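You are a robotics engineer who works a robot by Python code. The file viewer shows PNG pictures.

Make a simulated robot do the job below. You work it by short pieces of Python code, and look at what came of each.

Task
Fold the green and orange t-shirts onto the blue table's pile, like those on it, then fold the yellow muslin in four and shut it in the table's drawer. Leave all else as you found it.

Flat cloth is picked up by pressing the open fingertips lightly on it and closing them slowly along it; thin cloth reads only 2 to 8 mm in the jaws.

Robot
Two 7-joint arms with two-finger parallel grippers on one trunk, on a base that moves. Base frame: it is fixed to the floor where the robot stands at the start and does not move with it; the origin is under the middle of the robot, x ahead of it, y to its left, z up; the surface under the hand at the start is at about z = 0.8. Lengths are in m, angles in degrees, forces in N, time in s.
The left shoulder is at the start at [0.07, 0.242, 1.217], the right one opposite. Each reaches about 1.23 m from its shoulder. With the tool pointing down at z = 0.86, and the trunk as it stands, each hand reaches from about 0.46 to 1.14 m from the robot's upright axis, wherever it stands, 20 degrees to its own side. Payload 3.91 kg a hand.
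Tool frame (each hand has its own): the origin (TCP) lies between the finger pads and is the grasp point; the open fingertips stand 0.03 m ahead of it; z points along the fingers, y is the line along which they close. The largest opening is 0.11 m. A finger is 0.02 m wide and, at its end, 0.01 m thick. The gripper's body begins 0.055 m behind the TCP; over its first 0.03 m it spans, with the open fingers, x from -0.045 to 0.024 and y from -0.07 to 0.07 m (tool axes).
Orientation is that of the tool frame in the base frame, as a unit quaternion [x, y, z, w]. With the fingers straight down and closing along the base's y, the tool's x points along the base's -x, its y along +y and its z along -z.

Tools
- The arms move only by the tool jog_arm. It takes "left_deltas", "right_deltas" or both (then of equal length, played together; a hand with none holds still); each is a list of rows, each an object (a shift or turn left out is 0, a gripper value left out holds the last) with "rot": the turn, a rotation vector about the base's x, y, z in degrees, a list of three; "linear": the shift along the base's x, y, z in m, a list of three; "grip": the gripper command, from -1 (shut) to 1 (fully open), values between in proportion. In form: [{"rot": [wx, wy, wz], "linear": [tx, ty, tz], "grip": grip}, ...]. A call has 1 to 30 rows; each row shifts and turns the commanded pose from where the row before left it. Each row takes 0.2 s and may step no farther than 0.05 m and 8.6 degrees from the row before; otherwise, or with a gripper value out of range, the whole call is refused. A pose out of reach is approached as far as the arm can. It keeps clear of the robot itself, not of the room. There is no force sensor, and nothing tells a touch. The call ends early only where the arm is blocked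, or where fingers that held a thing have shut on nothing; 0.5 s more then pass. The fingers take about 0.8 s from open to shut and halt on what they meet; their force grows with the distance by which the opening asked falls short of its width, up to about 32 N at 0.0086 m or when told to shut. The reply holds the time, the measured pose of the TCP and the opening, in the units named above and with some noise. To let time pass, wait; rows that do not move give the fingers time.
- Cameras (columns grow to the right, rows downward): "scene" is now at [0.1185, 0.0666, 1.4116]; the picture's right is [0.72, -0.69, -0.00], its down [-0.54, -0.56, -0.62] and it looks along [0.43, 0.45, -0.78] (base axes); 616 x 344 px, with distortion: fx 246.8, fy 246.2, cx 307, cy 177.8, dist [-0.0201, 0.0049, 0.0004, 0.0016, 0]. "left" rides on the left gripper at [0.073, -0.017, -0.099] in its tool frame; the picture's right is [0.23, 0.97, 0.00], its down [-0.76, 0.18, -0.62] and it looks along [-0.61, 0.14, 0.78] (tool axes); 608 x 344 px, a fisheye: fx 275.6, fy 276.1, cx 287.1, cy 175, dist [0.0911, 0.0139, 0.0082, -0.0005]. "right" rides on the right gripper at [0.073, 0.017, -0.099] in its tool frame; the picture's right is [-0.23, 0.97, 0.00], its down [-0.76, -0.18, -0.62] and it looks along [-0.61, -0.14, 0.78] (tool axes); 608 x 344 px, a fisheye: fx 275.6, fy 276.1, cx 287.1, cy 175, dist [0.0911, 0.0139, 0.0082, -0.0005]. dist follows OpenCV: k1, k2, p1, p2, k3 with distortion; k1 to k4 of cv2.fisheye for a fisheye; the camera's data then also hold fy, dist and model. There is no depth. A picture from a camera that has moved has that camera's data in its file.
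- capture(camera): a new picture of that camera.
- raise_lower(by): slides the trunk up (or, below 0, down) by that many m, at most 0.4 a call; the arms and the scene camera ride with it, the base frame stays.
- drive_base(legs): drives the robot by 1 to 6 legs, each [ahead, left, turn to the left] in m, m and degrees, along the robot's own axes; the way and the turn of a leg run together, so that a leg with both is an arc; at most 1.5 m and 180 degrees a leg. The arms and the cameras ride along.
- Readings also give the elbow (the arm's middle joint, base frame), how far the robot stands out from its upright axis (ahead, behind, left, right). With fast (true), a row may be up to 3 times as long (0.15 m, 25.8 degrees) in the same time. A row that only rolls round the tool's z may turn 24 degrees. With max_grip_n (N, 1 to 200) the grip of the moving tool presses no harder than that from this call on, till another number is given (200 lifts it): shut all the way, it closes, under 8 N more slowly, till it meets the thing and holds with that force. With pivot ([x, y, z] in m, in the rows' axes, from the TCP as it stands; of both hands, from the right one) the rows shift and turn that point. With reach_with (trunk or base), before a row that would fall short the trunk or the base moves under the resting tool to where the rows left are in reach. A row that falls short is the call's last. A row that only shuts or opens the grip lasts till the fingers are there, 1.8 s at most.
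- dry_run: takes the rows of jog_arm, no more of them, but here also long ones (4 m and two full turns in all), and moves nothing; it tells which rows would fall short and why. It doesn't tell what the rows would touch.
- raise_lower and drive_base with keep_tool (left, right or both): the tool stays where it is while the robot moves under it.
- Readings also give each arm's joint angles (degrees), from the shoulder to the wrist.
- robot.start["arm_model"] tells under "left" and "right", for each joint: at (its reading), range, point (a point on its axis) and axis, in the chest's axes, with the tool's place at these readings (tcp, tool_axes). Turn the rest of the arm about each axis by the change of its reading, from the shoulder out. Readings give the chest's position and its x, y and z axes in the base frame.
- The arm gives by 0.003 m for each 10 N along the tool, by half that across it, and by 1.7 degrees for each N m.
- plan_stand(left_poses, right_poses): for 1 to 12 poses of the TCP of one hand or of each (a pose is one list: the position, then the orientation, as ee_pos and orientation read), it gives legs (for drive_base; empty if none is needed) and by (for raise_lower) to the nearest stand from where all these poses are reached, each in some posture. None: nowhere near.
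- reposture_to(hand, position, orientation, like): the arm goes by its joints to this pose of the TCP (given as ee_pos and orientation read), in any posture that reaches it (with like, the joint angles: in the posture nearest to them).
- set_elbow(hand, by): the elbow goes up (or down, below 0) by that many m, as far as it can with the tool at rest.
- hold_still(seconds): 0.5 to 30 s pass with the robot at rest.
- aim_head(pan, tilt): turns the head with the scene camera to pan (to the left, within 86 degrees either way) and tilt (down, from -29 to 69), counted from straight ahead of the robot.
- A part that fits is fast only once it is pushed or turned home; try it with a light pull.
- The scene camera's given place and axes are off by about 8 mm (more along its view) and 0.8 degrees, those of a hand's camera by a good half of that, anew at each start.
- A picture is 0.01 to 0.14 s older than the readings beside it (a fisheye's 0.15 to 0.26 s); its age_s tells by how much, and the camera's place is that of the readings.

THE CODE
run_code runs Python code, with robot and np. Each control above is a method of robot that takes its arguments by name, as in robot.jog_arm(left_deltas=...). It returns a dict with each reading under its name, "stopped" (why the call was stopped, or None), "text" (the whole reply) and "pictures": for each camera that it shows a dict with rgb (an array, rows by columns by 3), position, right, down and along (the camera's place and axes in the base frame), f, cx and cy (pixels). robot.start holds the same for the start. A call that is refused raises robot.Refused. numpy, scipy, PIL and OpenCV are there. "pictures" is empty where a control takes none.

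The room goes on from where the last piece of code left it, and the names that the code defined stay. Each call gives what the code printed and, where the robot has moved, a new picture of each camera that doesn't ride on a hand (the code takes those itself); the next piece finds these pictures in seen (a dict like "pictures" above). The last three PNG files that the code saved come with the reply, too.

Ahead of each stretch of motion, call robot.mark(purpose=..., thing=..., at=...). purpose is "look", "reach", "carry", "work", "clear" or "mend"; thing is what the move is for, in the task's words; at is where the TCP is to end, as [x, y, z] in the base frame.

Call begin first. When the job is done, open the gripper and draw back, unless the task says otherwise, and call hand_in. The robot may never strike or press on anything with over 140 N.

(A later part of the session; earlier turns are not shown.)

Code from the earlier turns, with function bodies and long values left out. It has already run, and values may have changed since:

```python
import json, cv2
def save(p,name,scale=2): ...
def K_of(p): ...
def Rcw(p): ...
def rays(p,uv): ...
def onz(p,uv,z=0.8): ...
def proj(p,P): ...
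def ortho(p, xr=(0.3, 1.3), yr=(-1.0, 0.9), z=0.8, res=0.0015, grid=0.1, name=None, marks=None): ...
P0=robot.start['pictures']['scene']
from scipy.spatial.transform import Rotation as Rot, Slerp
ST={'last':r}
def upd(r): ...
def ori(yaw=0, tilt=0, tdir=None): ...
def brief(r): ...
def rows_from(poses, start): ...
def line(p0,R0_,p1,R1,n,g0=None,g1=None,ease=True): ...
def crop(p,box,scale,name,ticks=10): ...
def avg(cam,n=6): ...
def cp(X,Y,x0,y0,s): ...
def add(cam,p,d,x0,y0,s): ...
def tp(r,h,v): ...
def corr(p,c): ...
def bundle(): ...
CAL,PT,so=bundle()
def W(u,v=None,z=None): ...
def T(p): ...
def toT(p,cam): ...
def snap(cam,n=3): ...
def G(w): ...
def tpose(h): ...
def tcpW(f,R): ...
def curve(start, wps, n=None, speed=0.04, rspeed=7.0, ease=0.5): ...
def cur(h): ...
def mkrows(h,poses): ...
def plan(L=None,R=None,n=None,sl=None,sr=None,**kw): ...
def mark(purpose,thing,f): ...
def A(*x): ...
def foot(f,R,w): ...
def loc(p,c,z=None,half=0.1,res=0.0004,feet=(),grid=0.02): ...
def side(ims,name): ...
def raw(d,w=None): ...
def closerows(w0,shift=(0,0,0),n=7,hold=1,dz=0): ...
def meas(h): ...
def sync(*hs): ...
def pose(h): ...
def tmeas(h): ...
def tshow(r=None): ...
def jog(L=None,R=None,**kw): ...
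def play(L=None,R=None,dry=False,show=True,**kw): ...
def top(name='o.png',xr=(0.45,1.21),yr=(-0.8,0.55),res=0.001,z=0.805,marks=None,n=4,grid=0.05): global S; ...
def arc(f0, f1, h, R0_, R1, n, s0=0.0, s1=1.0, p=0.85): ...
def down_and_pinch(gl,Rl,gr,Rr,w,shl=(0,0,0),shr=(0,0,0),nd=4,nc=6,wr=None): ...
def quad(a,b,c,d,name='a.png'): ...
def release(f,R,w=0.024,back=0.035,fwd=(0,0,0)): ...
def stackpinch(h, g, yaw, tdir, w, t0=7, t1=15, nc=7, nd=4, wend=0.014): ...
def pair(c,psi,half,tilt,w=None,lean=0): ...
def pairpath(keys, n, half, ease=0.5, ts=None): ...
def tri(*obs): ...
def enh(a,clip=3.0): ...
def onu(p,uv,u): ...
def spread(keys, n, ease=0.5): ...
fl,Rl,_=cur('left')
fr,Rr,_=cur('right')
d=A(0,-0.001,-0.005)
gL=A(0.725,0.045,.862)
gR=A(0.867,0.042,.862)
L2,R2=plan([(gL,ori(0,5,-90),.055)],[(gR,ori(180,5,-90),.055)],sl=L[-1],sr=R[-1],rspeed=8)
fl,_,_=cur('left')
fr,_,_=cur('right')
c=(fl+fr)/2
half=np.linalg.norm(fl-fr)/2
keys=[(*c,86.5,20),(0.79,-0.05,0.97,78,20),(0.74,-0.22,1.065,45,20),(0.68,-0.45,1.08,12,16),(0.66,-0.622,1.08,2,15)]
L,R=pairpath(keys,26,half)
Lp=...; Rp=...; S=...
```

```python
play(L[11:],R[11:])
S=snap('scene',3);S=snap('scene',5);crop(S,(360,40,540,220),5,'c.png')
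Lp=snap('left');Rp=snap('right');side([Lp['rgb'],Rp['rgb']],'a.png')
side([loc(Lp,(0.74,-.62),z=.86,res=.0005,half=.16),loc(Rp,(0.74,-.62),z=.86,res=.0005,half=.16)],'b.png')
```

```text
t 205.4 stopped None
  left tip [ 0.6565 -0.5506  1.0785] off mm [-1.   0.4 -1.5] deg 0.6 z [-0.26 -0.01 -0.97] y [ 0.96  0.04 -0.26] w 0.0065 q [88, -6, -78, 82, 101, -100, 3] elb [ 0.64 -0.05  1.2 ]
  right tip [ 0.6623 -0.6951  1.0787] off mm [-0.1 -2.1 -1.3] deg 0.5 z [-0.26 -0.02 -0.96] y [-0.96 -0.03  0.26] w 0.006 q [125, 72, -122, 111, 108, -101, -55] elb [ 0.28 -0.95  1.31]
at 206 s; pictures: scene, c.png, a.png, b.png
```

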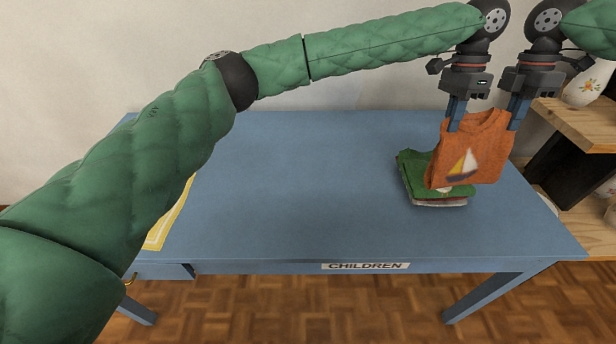

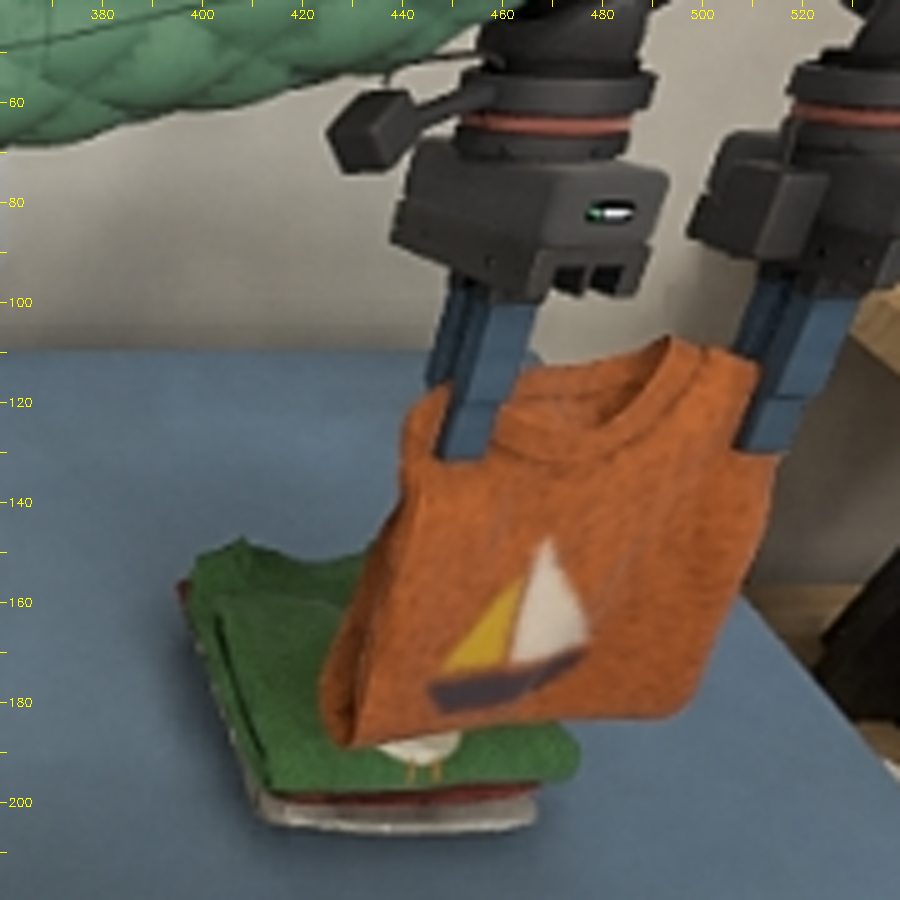

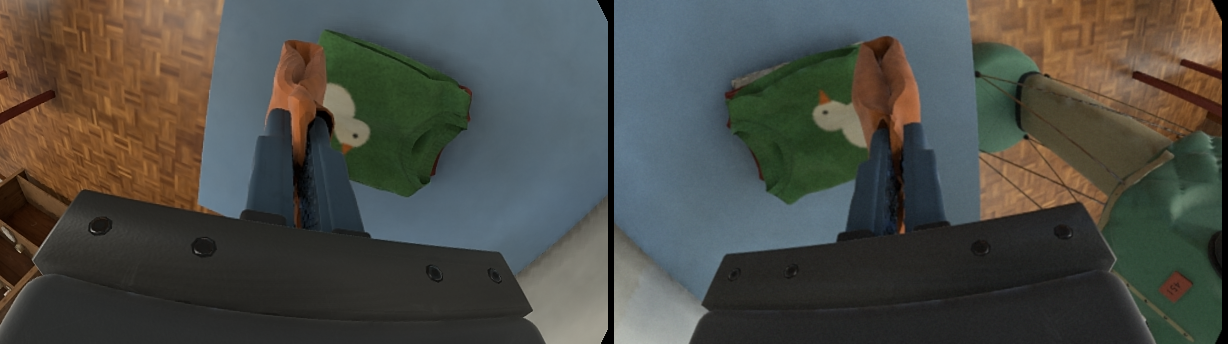

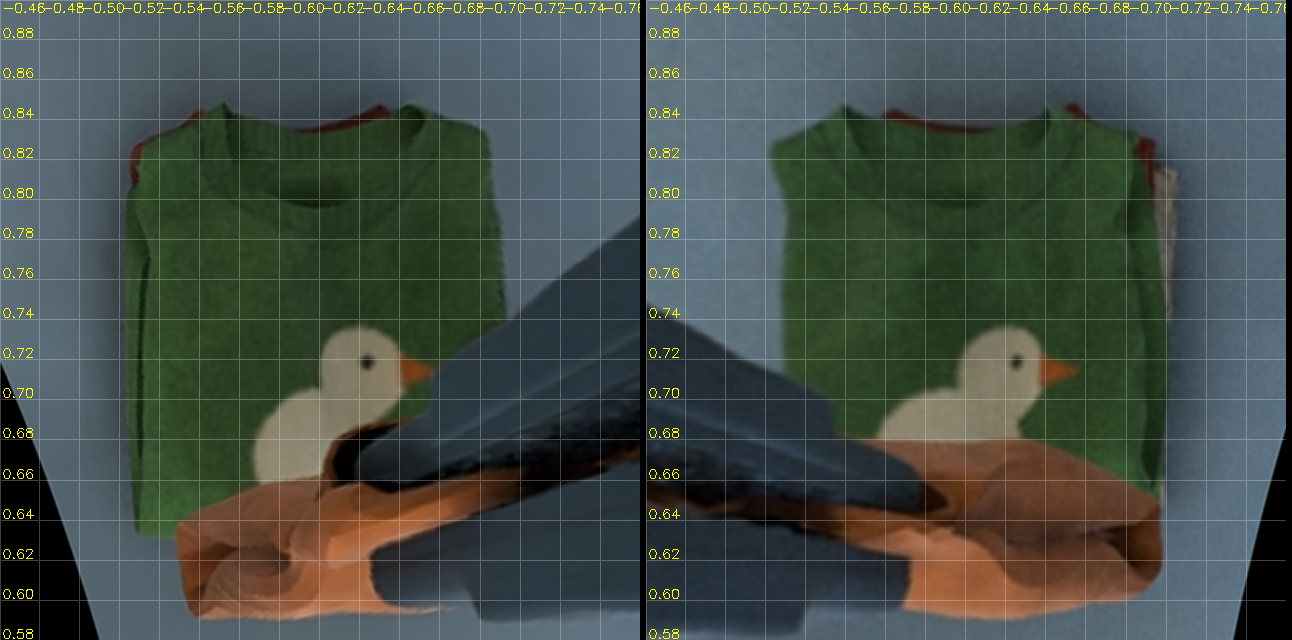

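```python
b1=tri((Lp,(302,42)),(S,(429,188)));b2=tri((Rp,(265,39)),(S,(497,181)));print(b1,b2)
b=(b1[0]+b2[0])/2;off=b-A(0.66,-0.622,1.079);print(off)
t0=A(0.640,-0.621,0.868)-off
keys=[(0.66,-0.622,1.08,2,15),(t0[0],-0.620,t0[2],2,17),(0.738,-0.619,0.982,2,24),(0.783,-0.618,0.930,2,30),(0.806,-0.617,0.880,2,33)]
print(keys)
L,R=pairpath(keys,14,half)
if abs(t0[0]-0.675)<0.02 and abs(t0[2]-1.025)<0.015 and play(L,R,dry=True):
    mark('carry','orange t-shirt',L[-1][0]);play(L,R)
    S=snap('scene',6);crop(S,(360,100,500,220),7,'c.png')
    Lp=snap('left');Rp=snap('right');side([Lp['rgb'],Rp['rgb']],'a.png')
```

```text
(array([ 0.6204, -0.544 ,  0.9171]), [3.6, 3.6]) (array([ 0.634 , -0.7304,  0.9319]), [4.6, 4.6])
[-0.0328 -0.0152 -0.1545]
[(0.66, -0.622, 1.08, 2, 15), (np.float64(0.6728000000000001), -0.62, np.float64(1.0225), 2, 17), (0.738, -0.619, 0.982, 2, 24), (0.783, -0.618, 0.93, 2, 30), (0.806, -0.617, 0.88, 2, 33)]
dry 14 every row is in reach
t 209.1 stopped None
  left tip [ 0.8025 -0.5453  0.8793] off mm [-1.   0.6 -0.7] deg 0.7 z [-0.54 -0.03 -0.84] y [ 0.84  0.04 -0.54] w 0.0065 q [77, -15, -82, 42, 101, -104, -27] elb [ 0.61 -0.13  1.1 ]
  right tip [ 0.8082 -0.6893  0.8793] off mm [-0.3 -1.2 -0.7] deg 0.5 z [-0.55 -0.02 -0.84] y [-0.84 -0.02  0.55] w 0.0061 q [102, 49, -126, 79, 116, -96, -70] elb [ 0.48 -0.83  1.27]
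at 209 s; pictures: scene, c.png, a.png
```

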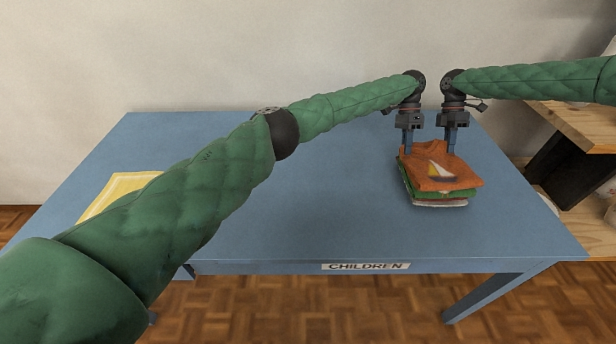

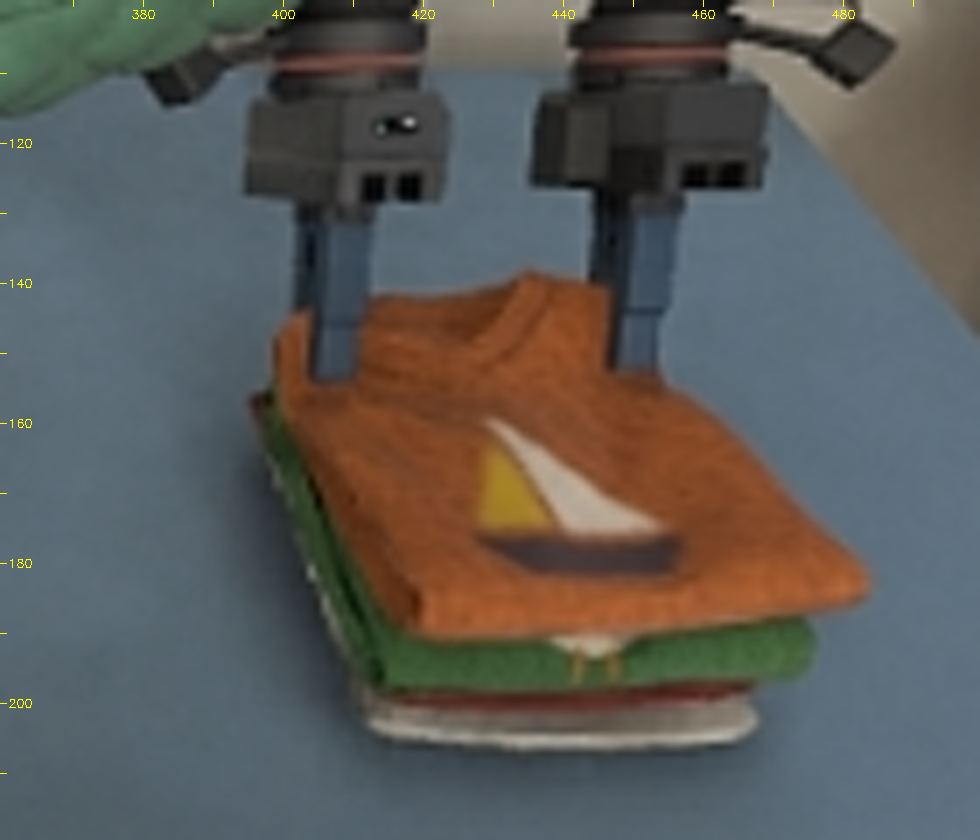

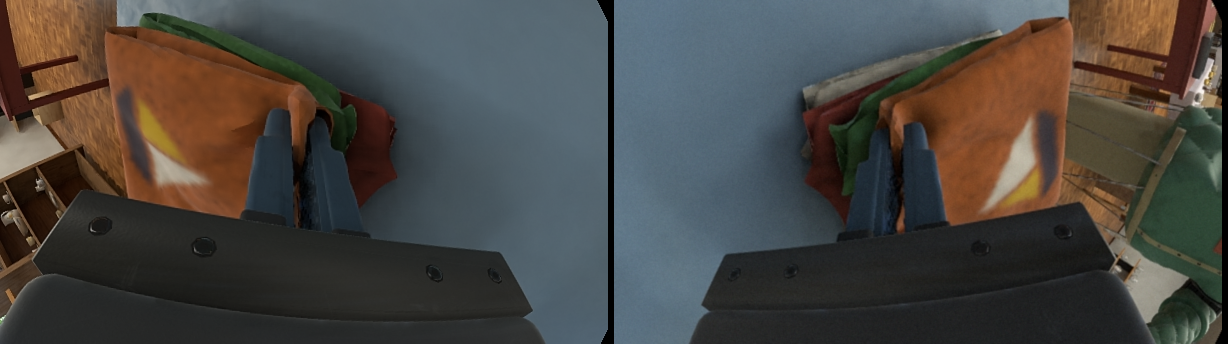

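```python
print('orange',tri((Lp,(106,30)),(S,(419.5,185))),tri((Rp,(455,19)),(S,(483,181))))
print('green',tri((Lp,(142,16)),(S,(413.5,195))))
crop(Lp,(90,0,420,220),3.5,'a.png');crop(Rp,(170,0,480,230),3.5,'b.png')
```

```text
orange (array([ 0.6492, -0.5362,  0.898 ]), [0.2, 0.2]) (array([ 0.6642, -0.7288,  0.897 ]), [0.8, 0.8])
green (array([ 0.6416, -0.5292,  0.8628]), [1.7, 1.7])
at 209 s; pictures: a.png, b.png
```

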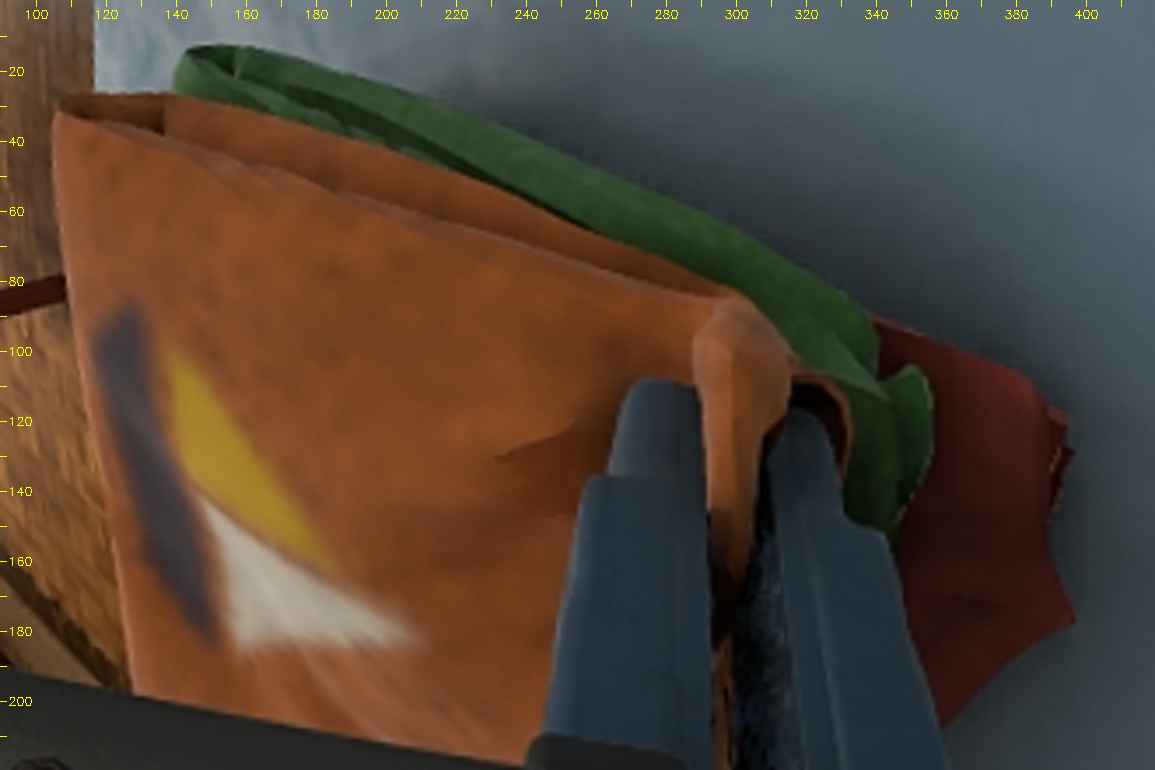

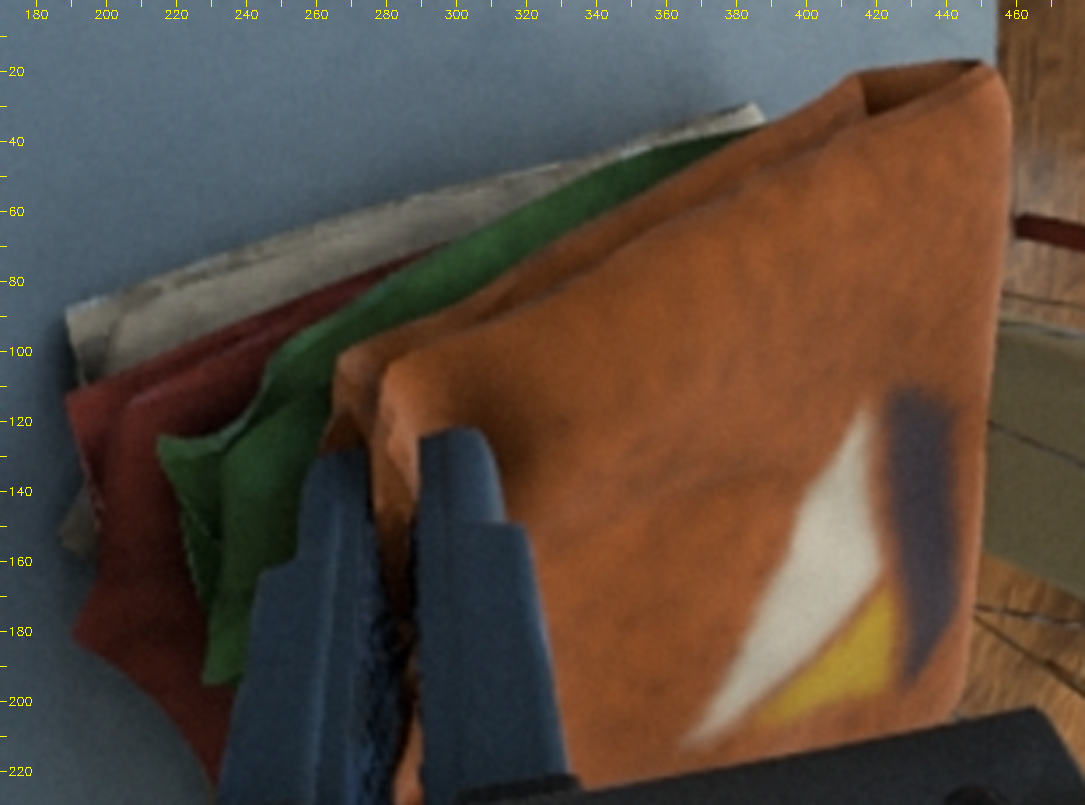

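```python
Lfl,Rfl=Lp,Rp
fl,Rl,_=cur('left');fr,Rr,_=cur('right')
L=release(fl,Rl,w=0.03)[:3]+[(fl+[0.011,0,0.016],ori(-88,28,182),.03),(fl+[0.024,0,0.029],ori(-88,22,182),.03),(fl+[0.036,0,0.048],ori(-88,15,182),.03)]
R=release(fr,Rr,w=0.03)[:3]+[(fr+[0.011,0,0.016],ori(92,28,182),.03),(fr+[0.024,0,0.029],ori(92,22,182),.03),(fr+[0.036,0,0.048],ori(92,15,182),.03)]
# end where the hands are wanted over the muslin once the base has moved
gL=A(0.72,-0.06,0.98);gR=A(0.72,-0.34,0.98)
L2,R2=plan([(A(0.84,-0.47,0.99),ori(-88,5,180),None),(gL,ori(-90),.026)],[(A(0.84,-0.64,0.99),ori(92,5,180),None),(gR,ori(90),.026)],sl=L[-1],sr=R[-1],n=15,ease=0.4)
if play(L+L2,R+R2,dry=True):
    mark('clear','orange t-shirt',gL);play(L+L2,R+R2)
    S=snap('scene',6);crop(S,(360,100,500,220),7,'c.png')
    Lp=snap('left');Rp=snap('right')
    side([ortho(p,xr=(-2,1.3),yr=(-1.6,1.8),z=0,res=0.007,grid=0.5) for p in (Lfl,Rfl,toT(P0,'scene'))],'b.png')
    P0t=toT(P0,'scene');print('left shelf',onu(P0t,[(174,52)],1.2));zz=onu(P0t,[(174,52)],1.2)[0,2];print(onz(P0t,[(115,79),(0,18)],zz))
```

```text
dry 21 every row is in reach
t 214.5 stopped None
  left tip [ 0.719  -0.0583  0.9799] off mm [-1.   1.7 -0.1] deg 0.7 z [-0.   -0.01 -1.  ] y [ 1.    0.01 -0.  ] w 0.0274 q [86, 46, -86, 117, 87, -91, -18] elb [0.51 0.4  1.19]
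  right tip [ 0.7189 -0.34    0.98  ] off mm [-1.1  0.   0. ] deg 0.7 z [-0.   -0.01 -1.  ] y [-1.    0.01  0.  ] w 0.0271 q [112, 41, -119, 117, 99, -71, -19] elb [ 0.51 -0.77  1.37]
left shelf [[1.2        1.96014299 0.54412048]]
[[0.72172619 1.97383826 0.54412048]
 [0.75432674 4.05507464 0.54412048]]
at 215 s; pictures: scene, c.png, b.png
```

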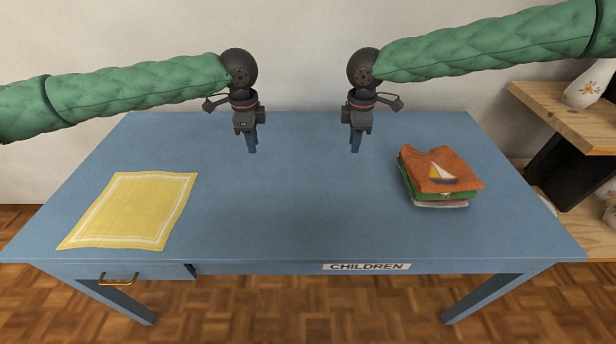

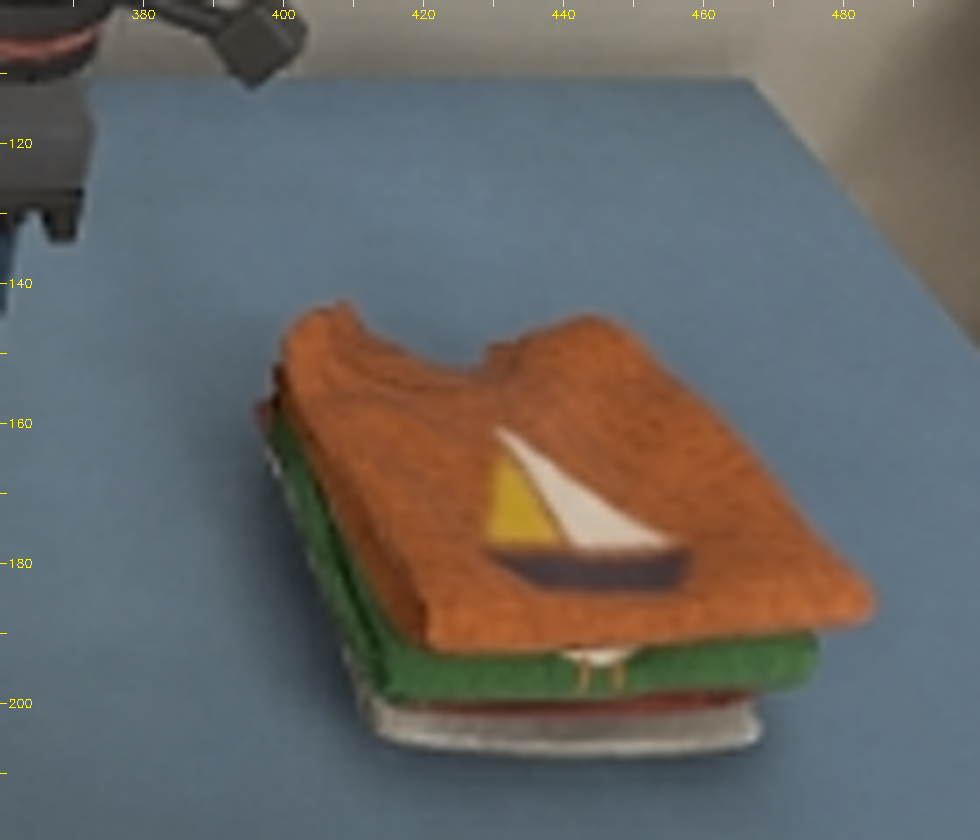

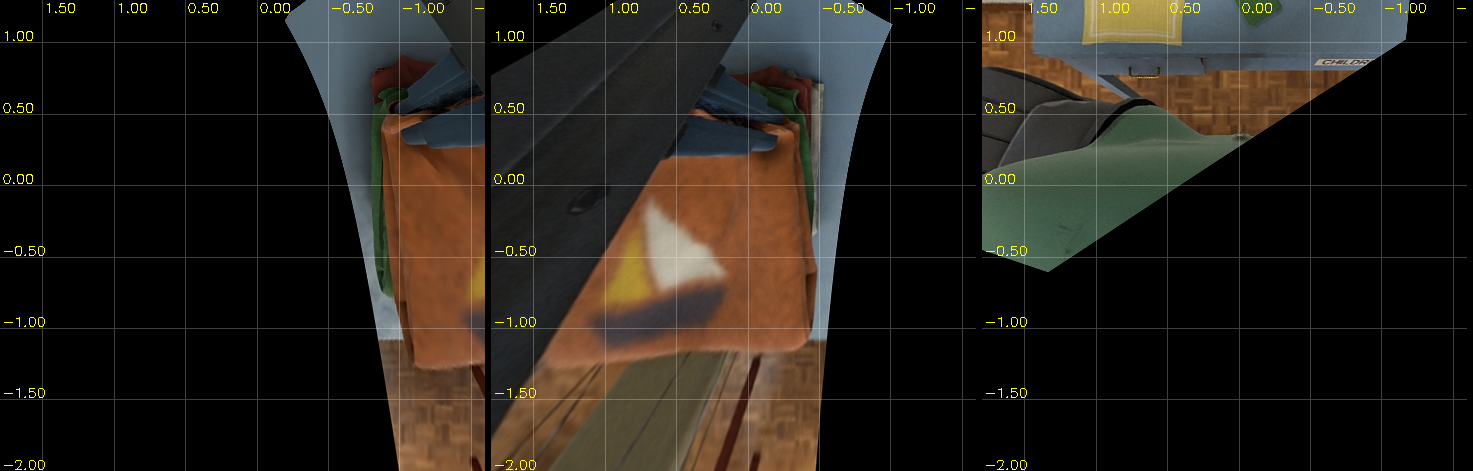

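```python
side([Lp['rgb'],Rp['rgb']],'a.png')
side([ortho(p,xr=(-1.5,1.0),yr=(-1.2,1.8),z=0,res=0.005,grid=0.5) for p in (Lp,Rp)],'b.png')
crop(S,(20,235,220,310),6,'c.png')
print('handle L',tri((S,(98.5,281)),(P0t,(267.7,198.5))),'R',tri((S,(133,282.5)),(P0t,(289.5,213))))
print('post L',tri((S,(104,272)),(P0t,(272.5,193))),'R',tri((S,(137,272)),(P0t,(296,206.5))))
```

```text
handle L (array([0.4529, 0.4026, 0.7022]), [0.2, 0.2]) R (array([0.4572, 0.314 , 0.6796]), [0.1, 0.1])
post L (array([0.4818, 0.4047, 0.6985]), [0.8, 0.8]) R (array([0.4807, 0.3021, 0.7006]), [0.1, 0.1])
at 215 s; pictures: a.png, b.png, c.png
```

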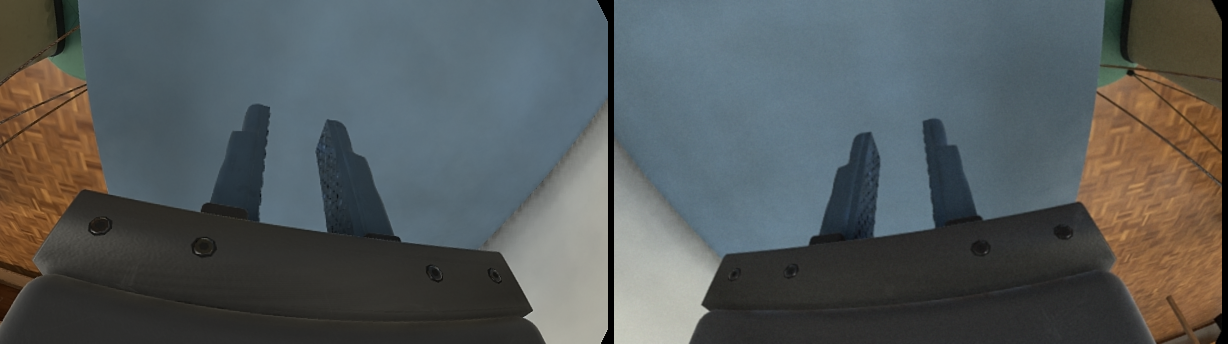

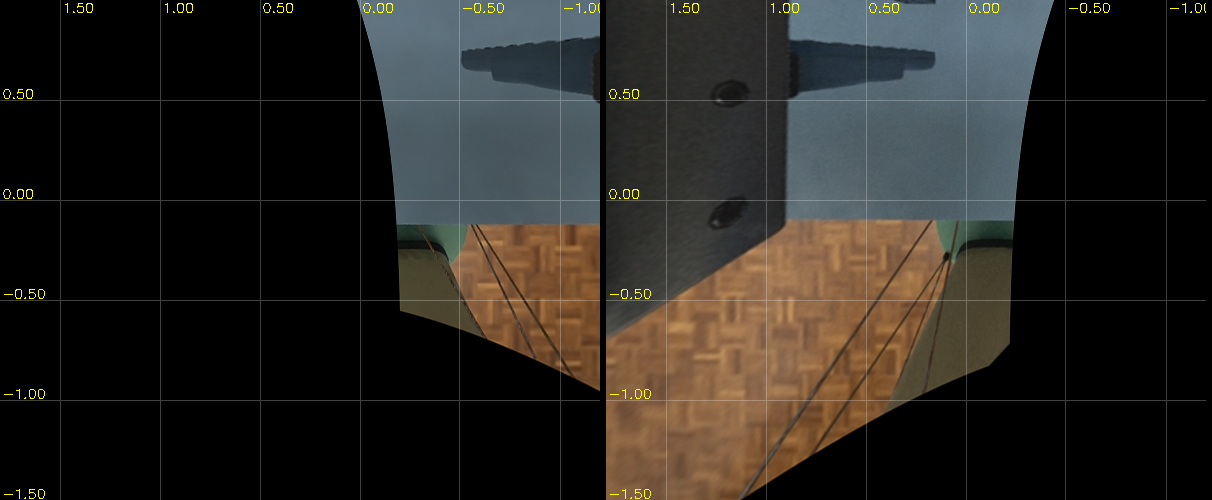

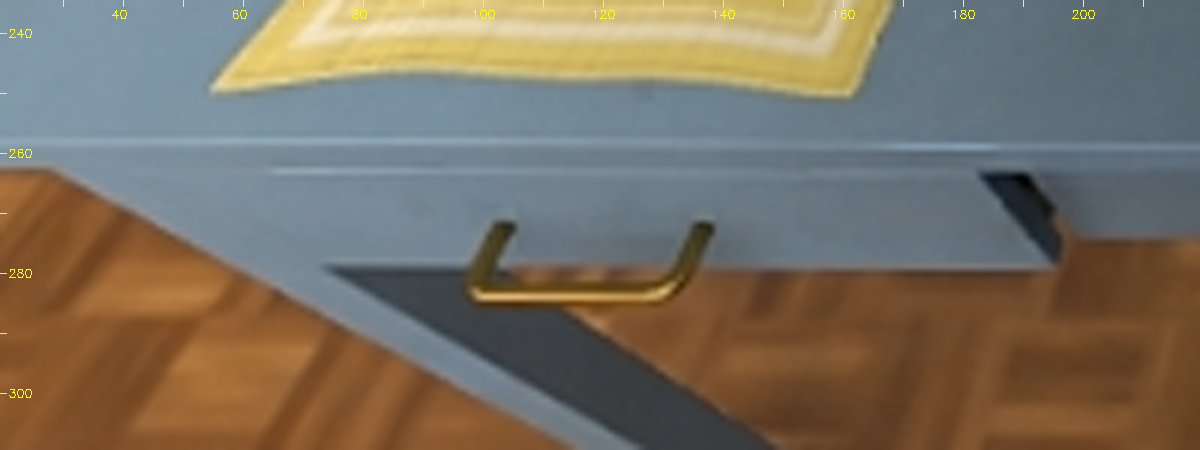

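```python
mark('reach','yellow muslin',A(0.78,0.475,0.84))
r=upd(robot.drive_base(legs=[[-0.238,0.50,0]]));sync();tshow();print(T(np.r_[r['robot x, y, heading'][:2],0]),r['robot x, y, heading'][2])
S=snap('scene',6);Sm=S
ortho(S,xr=(0.4,0.9),yr=(0.05,0.68),z=0.802,res=0.0006,name='o.png',marks=[T(PT[n]) for n in PT if n[0] in 'mt'],grid=0.05)
gL=A(0.785,0.474,.84);gR=A(0.512,0.480,.84)
L,R=plan([(A(0.66,0.47,0.93),ori(-45),None),(gL,ori(0),.024)],[(A(0.49,0.33,0.93),ori(45),None),(gR,ori(0),.024)],rspeed=8)
L3=arc(A(0.785,0.466,.803),A(0.787,0.20,.812),0.11,ori(0),ori(0,38,90),12);R3=arc(A(0.512,0.472,.803),A(0.51,0.21,.812),0.11,ori(0),ori(0,38,90),12)
play(L+L3,R+R3,dry=True)
```

```text
t 217.8 stopped None
  left tip [0.4853 0.4427 0.9791] off mm [0. 0. 0.] deg 0.0 z [-0.   -0.01 -1.  ] y [ 1.    0.02 -0.  ] w 0.0274 q [86, 46, -86, 117, 87, -91, -18] elb [0.27 0.9  1.19]
  right tip [0.4882 0.1611 0.9787] off mm [0. 0. 0.] deg 0.0 z [-0.01 -0.   -1.  ] y [-1.   -0.    0.01] w 0.0271 q [112, 41, -119, 117, 99, -71, -19] elb [ 0.29 -0.27  1.37]
[-0.19754153  0.29304798  0.        ] 13.7
dry 25 left hand would fall short: row 25 (row 25: joint 2 at its end (1 is at the shoulder); short by 0.02 m and 2.0 degrees; the last pose is in reach with the trunk moved by -0.05 m; with reach_with the robot looks for a place from which the rows are in reach)
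at 218 s; pictures: scene, o.png
```

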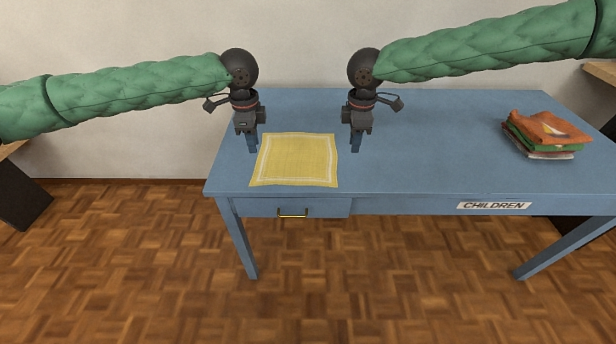

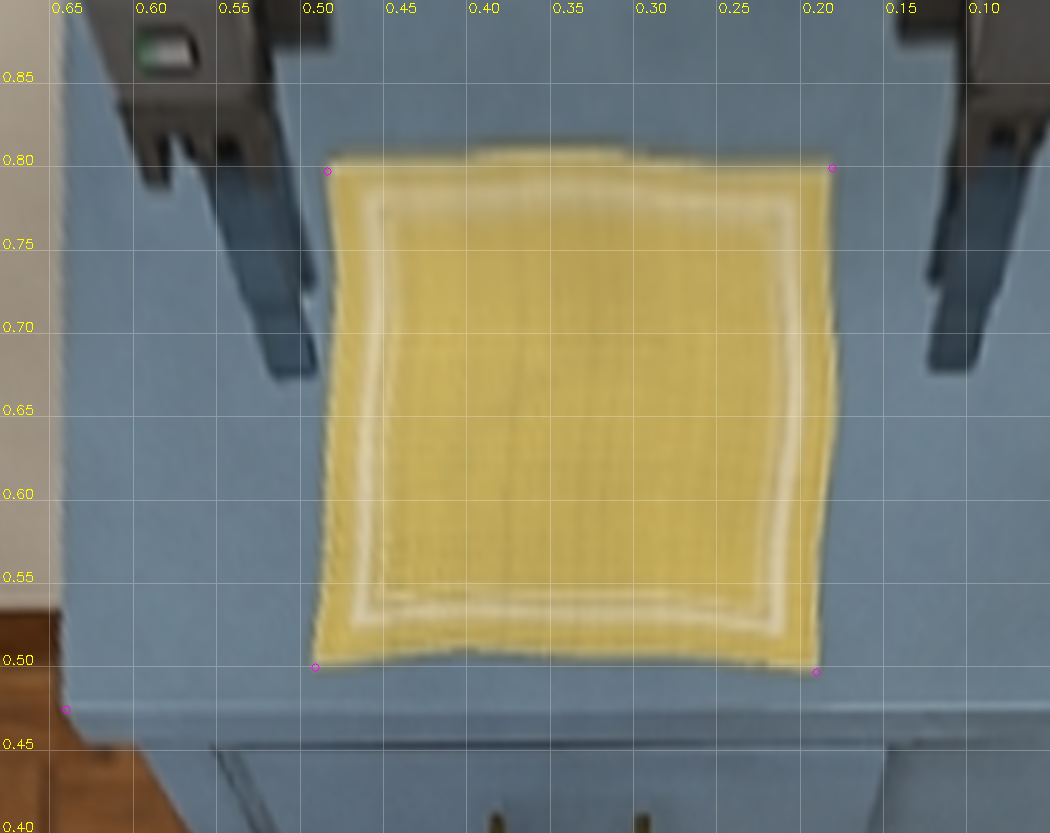

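```python
crop(snap('scene',12),(490,95,605,175),9,'c.png')
gL=A(0.787,0.189,.838);gR=A(0.510,0.199,.838)
L,R=plan([(A(0.68,0.36,0.94),ori(-45),None),(gL,ori(0),.024)],[(A(0.485,0.15,0.92),ori(45),None),(gR,ori(0),.024)],rspeed=8)
L3=arc(A(0.787,0.197,.803),A(0.786,0.467,.812),0.11,ori(0),ori(0,38,-90),12);R3=arc(A(0.51,0.207,.803),A(0.512,0.475,.812),0.11,ori(0),ori(0,38,-90),12)
if play(L+L3,R+R3,dry=True):
    mark('reach','yellow muslin',gL);play(L,R)
    Lp=snap('left');Rp=snap('right');side([Lp['rgb'],Rp['rgb']],'a.png')
    side([loc(Lp,gL,z=.802,feet=[foot(gL,ori(0),.024)],res=.0002,half=.06,grid=.01),loc(Rp,gR,z=.802,feet=[foot(gR,ori(0),.024)],res=.0002,half=.06,grid=.01)],'b.png')
```

```text
dry 25 every row is in reach
t 221.6 stopped None
  left tip [0.7866 0.1883 0.8381] off mm [-0.4 -0.7  0.1] deg 0.4 z [ 0.    0.01 -1.  ] y [0.   1.   0.01] w 0.0244 q [80, 2, -88, 49, 80, -84, 47] elb [0.41 0.53 1.12]
  right tip [0.5093 0.1988 0.8384] off mm [-0.7 -0.2  0.4] deg 0.5 z [-0. -0. -1.] y [-0.01  1.   -0.  ] w 0.0241 q [104, 33, -125, 110, 92, -61, 74] elb [ 0.34 -0.21  1.31]
at 222 s; pictures: scene, c.png, a.png, b.png
```

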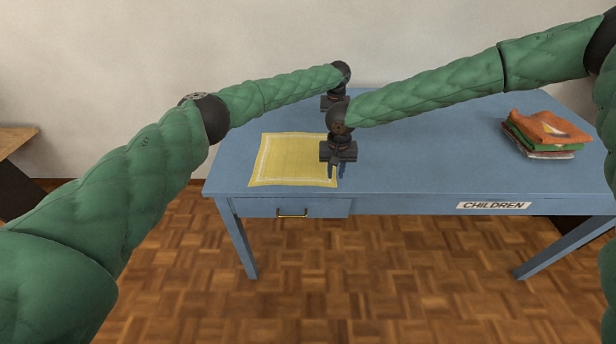

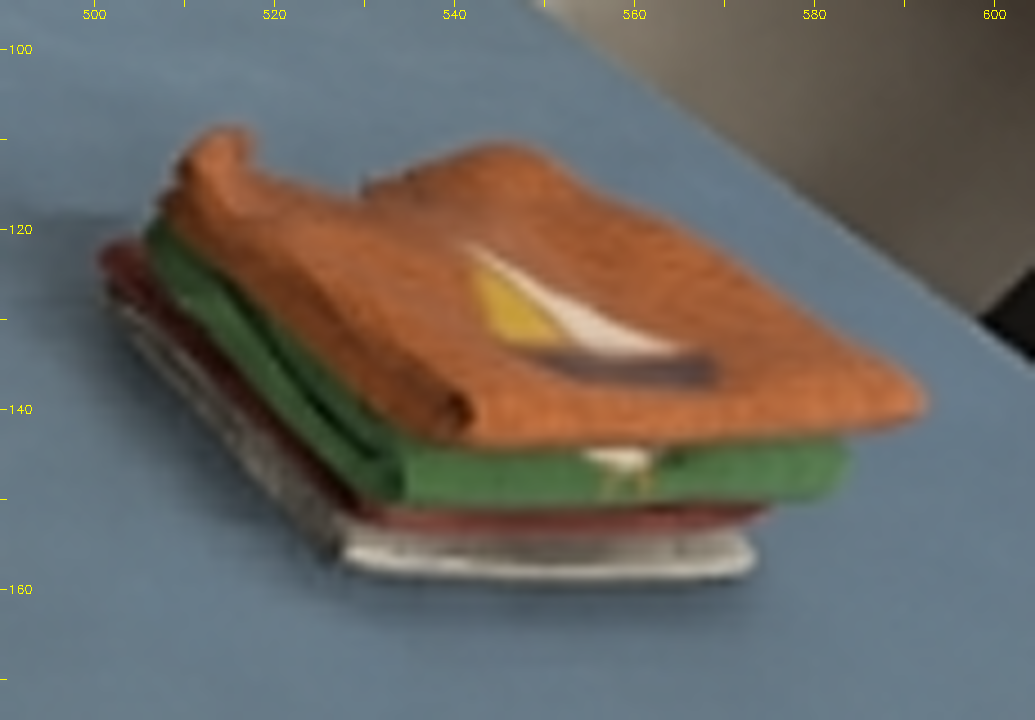

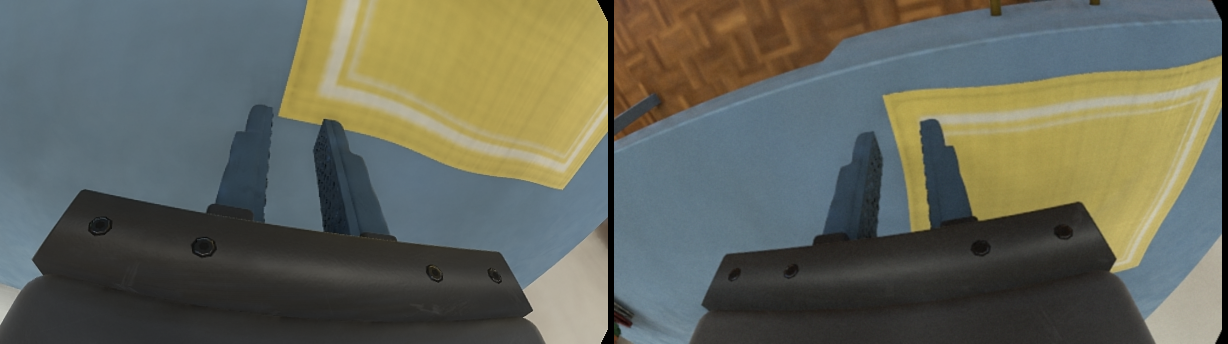

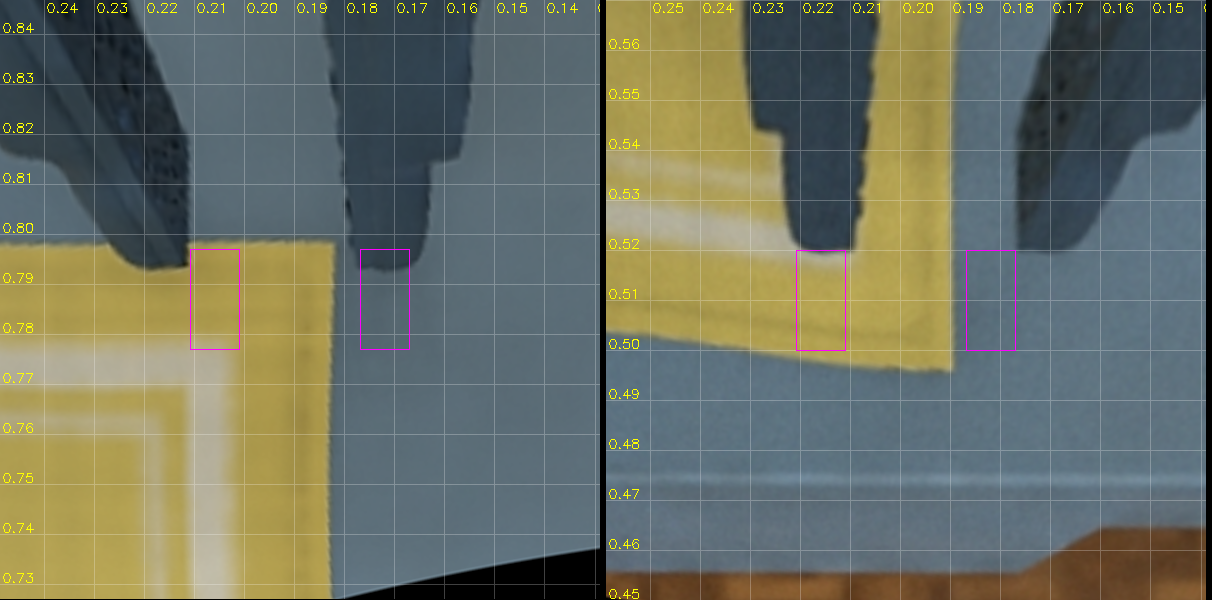

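```python
b_now=ST['last']['robot x, y, heading'];b_old=[0.0818,-0.1849,13.2]
Zd=Rot.from_euler('z',b_old[2]-b_now[2],degrees=True)
So=dict(Sm)
So['position']=T(np.r_[b_old[:2],0])+Zd.apply(Sm['position']-T(np.r_[b_now[:2],0]))
for k in ['right','down','along']: So[k]=Zd.apply(Sm[k])
for n,a,b in [('white near-left',(413.5,204),(528,156.5)),('orange near-left',(420.5,186),(541.5,139.5)),('orange near-right',(484,184.5),(592.5,138.5)),('sail tip',(430.5,160.5),(541.5,121.5)),('left shoulder top',(407,143),(515,108.5)),('right hump',(444,145),(546,110.5)),('right neck',(429.5,149),(530,114.5)),('red far-left',(396.5,157),(500.5,122.5))]:
    print(n,tri((So,a),(Sm,b)))
```

```text
white near-left (array([ 0.6423, -0.5337,  0.8206]), [2.9, 2.9])
orange near-left (array([ 0.6432, -0.5289,  0.9014]), [4.3, 4.3])
orange near-right (array([ 0.649 , -0.7144,  0.9022]), [3.5, 3.5])
sail tip (array([ 0.7418, -0.5883,  0.9101]), [3.6, 3.6])
left shoulder top (array([ 0.83  , -0.5393,  0.9103]), [1.9, 1.9])
right hump (array([ 0.8232, -0.6627,  0.9072]), [2.3, 2.3])
right neck (array([ 0.8431, -0.6323,  0.8744]), [1.1, 1.1])
red far-left (array([ 0.8388, -0.5257,  0.8387]), [2.8, 2.8])
at 222 s; pictures: none, as the robot has not moved
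```

```python
L,R=down_and_pinch(A(0.787,0.192,.7998),ori(0),A(0.508,0.1995,.7998),ori(0),0.024,(0,0.009,0),(0,0.009,0),nc=5)
mark('reach','yellow muslin',L[-1][0]);play(L,R)
Lp=snap('left');Rp=snap('right')
side([cv2.resize(p['rgb'][50:230,200:400],None,fx=3,fy=3,interpolation=cv2.INTER_CUBIC) for p in (Lp,Rp)],'a.png')
```

```text
t 224.1 stopped None
  left tip [0.7871 0.1994 0.8018] off mm [ 0.1 -1.6  2. ] deg 0.3 z [-0.  0. -1.] y [0. 1. 0.] w 0.0 q [77, 2, -88, 48, 79, -82, 45] elb [0.4  0.53 1.1 ]
  right tip [0.5076 0.2077 0.8012] off mm [-0.4 -0.8  1.4] deg 0.3 z [ 0. -0. -1.] y [ 0.  1. -0.] w 0.0 q [101, 31, -126, 109, 89, -59, 76] elb [ 0.36 -0.19  1.29]
at 224 s; pictures: scene, a.png
```

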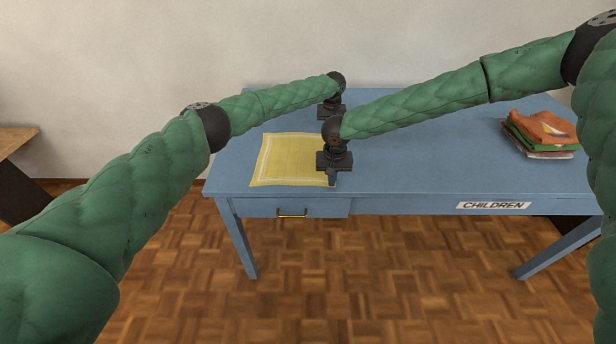

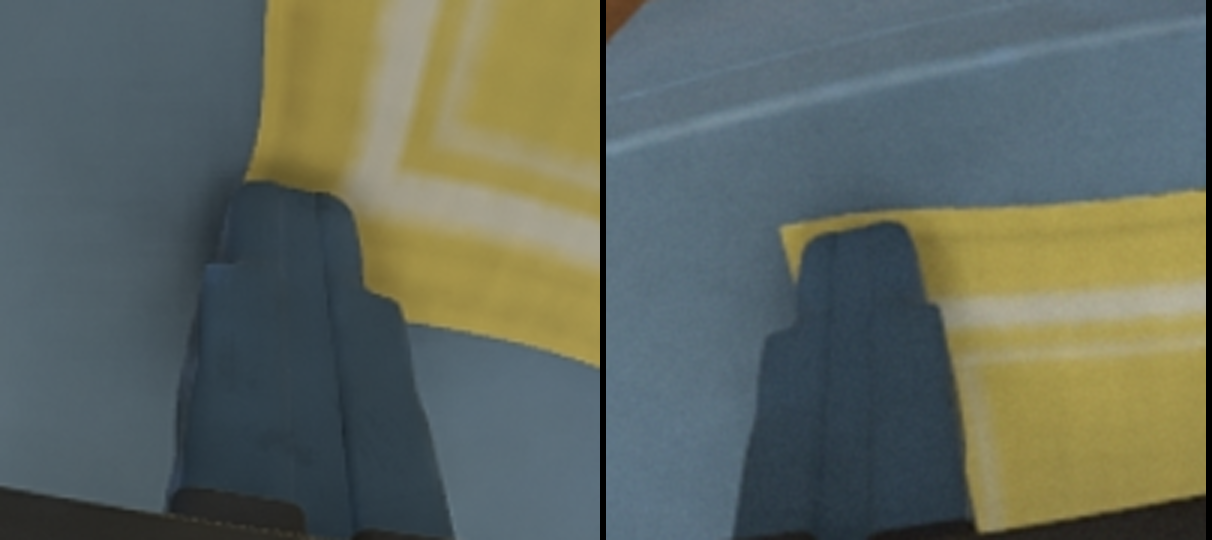

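```python
gL=A(0.787,0.210,.812);gR=A(0.508,0.2175,.812)
L=[(A(0.787,0.202,.808),ori(0),0.0),(A(0.787,0.206,.813),ori(0),.024),(gL,ori(0),.046),(gL,ori(0),.046)]
R=[(A(0.508,0.2095,.808),ori(0),0.0),(A(0.508,0.2135,.813),ori(0),.024),(gR,ori(0),.046),(gR,ori(0),.046)]
mark('mend','yellow muslin',gL);play(L,R)
Lp=snap('left');Rp=snap('right')
side([loc(Lp,gL,z=.802,feet=[foot(gL,ori(0),.046)],res=.0002,half=.06,grid=.01),loc(Rp,gR,z=.802,feet=[foot(gR,ori(0),.046)],res=.0002,half=.06,grid=.01)],'b.png')
```

```text
t 225.5 stopped None
  left tip [0.7866 0.2091 0.8123] off mm [-0.4 -0.9  0.3] deg 0.5 z [ 0.    0.01 -1.  ] y [0.   1.   0.01] w 0.046 q [78, 4, -87, 50, 79, -83, 46] elb [0.4  0.54 1.11]
  right tip [0.5073 0.2172 0.8124] off mm [-0.7 -0.3  0.4] deg 0.2 z [-0. -0. -1.] y [ 0.  1. -0.] w 0.046 q [102, 31, -125, 109, 90, -60, 77] elb [ 0.36 -0.19  1.29]
at 225 s; pictures: scene, b.png
```

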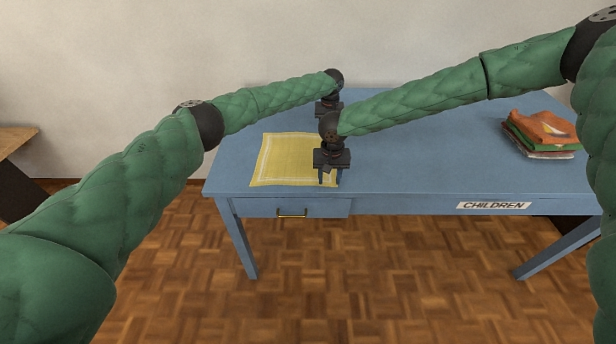

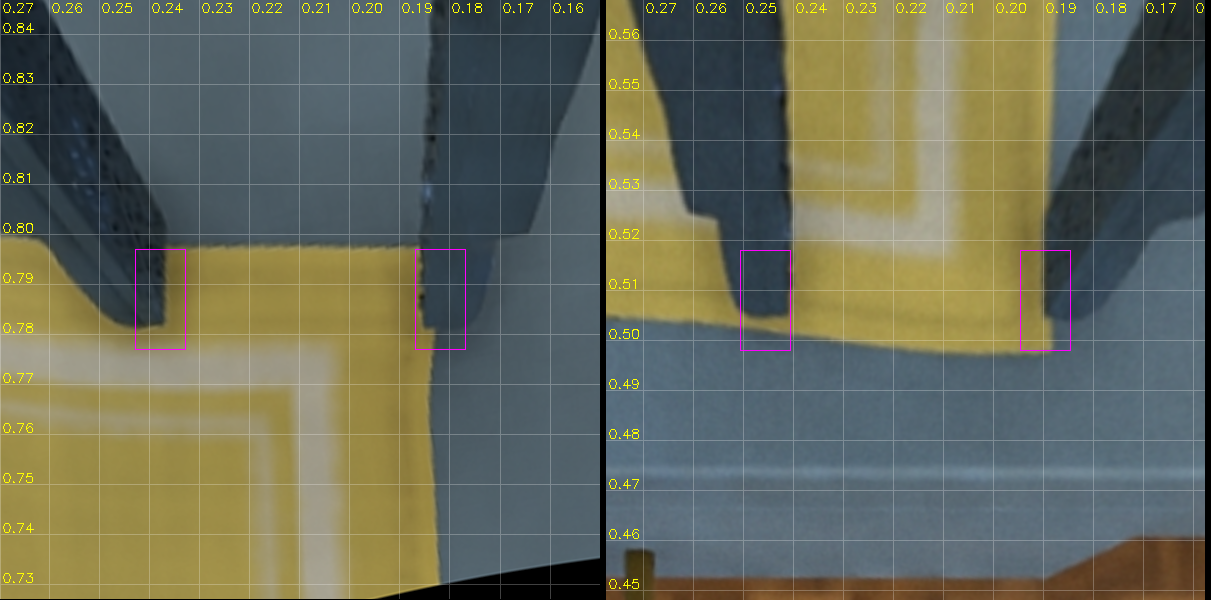

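```python
L,R=down_and_pinch(A(0.786,0.212,.7996),ori(0),A(0.511,0.2175,.7994),ori(0),0.046,(0,0.019,0),(0,0.019,0),nd=2,nc=10)
play(L,R)
Lp=snap('left');Rp=snap('right')
side([cv2.resize(p['rgb'][50:230,200:400],None,fx=3,fy=3,interpolation=cv2.INTER_CUBIC) for p in (Lp,Rp)],'a.png')
```

```text
t 228.5 stopped None
  left tip [0.7864 0.2304 0.8018] off mm [ 0.4 -0.6  2.2] deg 0.3 z [ 0.  0. -1.] y [0. 1. 0.] w 0.0019 q [77, 5, -88, 51, 79, -82, 45] elb [0.4  0.56 1.1 ]
  right tip [0.5112 0.2369 0.8011] off mm [0.2 0.4 1.7] deg 0.3 z [-0. -0. -1.] y [ 0.  1. -0.] w 0.0019 q [100, 28, -125, 107, 90, -59, 78] elb [ 0.37 -0.17  1.29]
at 229 s; pictures: scene, a.png
```

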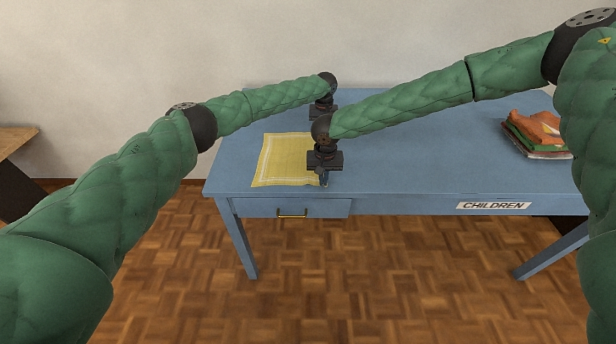

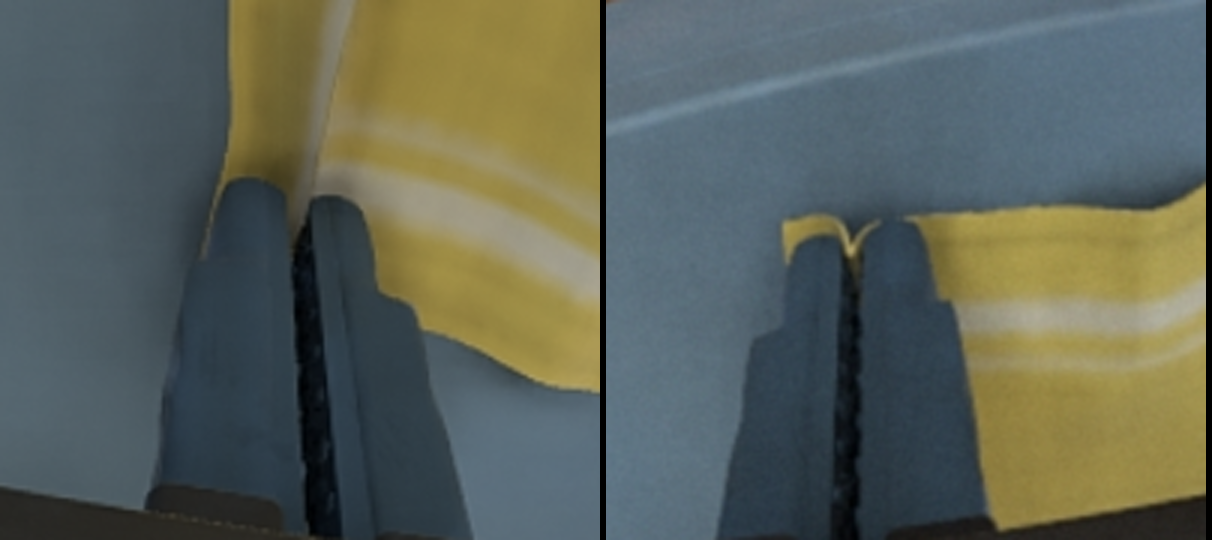

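```python
im=top(name=None,xr=(0.45,0.85),yr=(0.15,0.55),res=0.0006,z=0.802,marks=[T(PT[n]) for n in PT if n[0] in 'm'])
L3=arc(A(0.786,0.231,.802),A(0.785,0.430,.813),0.085,ori(0),ori(0,42,-90),14);R3=arc(A(0.511,0.2365,.802),A(0.513,0.438,.813),0.085,ori(0),ori(0,42,-90),14)
if play(L3,R3,dry=True):
    mark('work','yellow muslin',L3[-1][0]);play(L3,R3)
    im2=top(name=None,xr=(0.45,0.85),yr=(0.15,0.55),res=0.0006,z=0.802,marks=[T(PT[n]) for n in PT if n[0] in 'm']);side([im,im2],'o.png')
    Lp=snap('left');Rp=snap('right');side([Lp['rgb'],Rp['rgb']],'a.png')
    side([loc(Lp,(0.77,.44),z=.802,res=.00025,half=.08,grid=.01),loc(Rp,(0.53,.44),z=.802,res=.00025,half=.08,grid=.01)],'b.png')
```

```text
dry 14 every row is in reach
t 232.7 stopped None
  left tip [0.7856 0.4328 0.8132] off mm [0.6 2.8 0.2] deg 0.4 z [ 0.   -0.66 -0.75] y [-0.    0.75 -0.66] w 0.0019 q [64, 29, -66, 62, 104, -70, 20] elb [0.32 0.78 1.02]
  right tip [0.513  0.4392 0.8129] off mm [ 0.   1.2 -0.1] deg 0.5 z [-0.01 -0.67 -0.74] y [-0.01  0.74 -0.67] w 0.0019 q [97, -9, -126, 79, 101, -97, 83] elb [0.4  0.18 1.26]
at 233 s; pictures: scene, o.png, a.png, b.png
```

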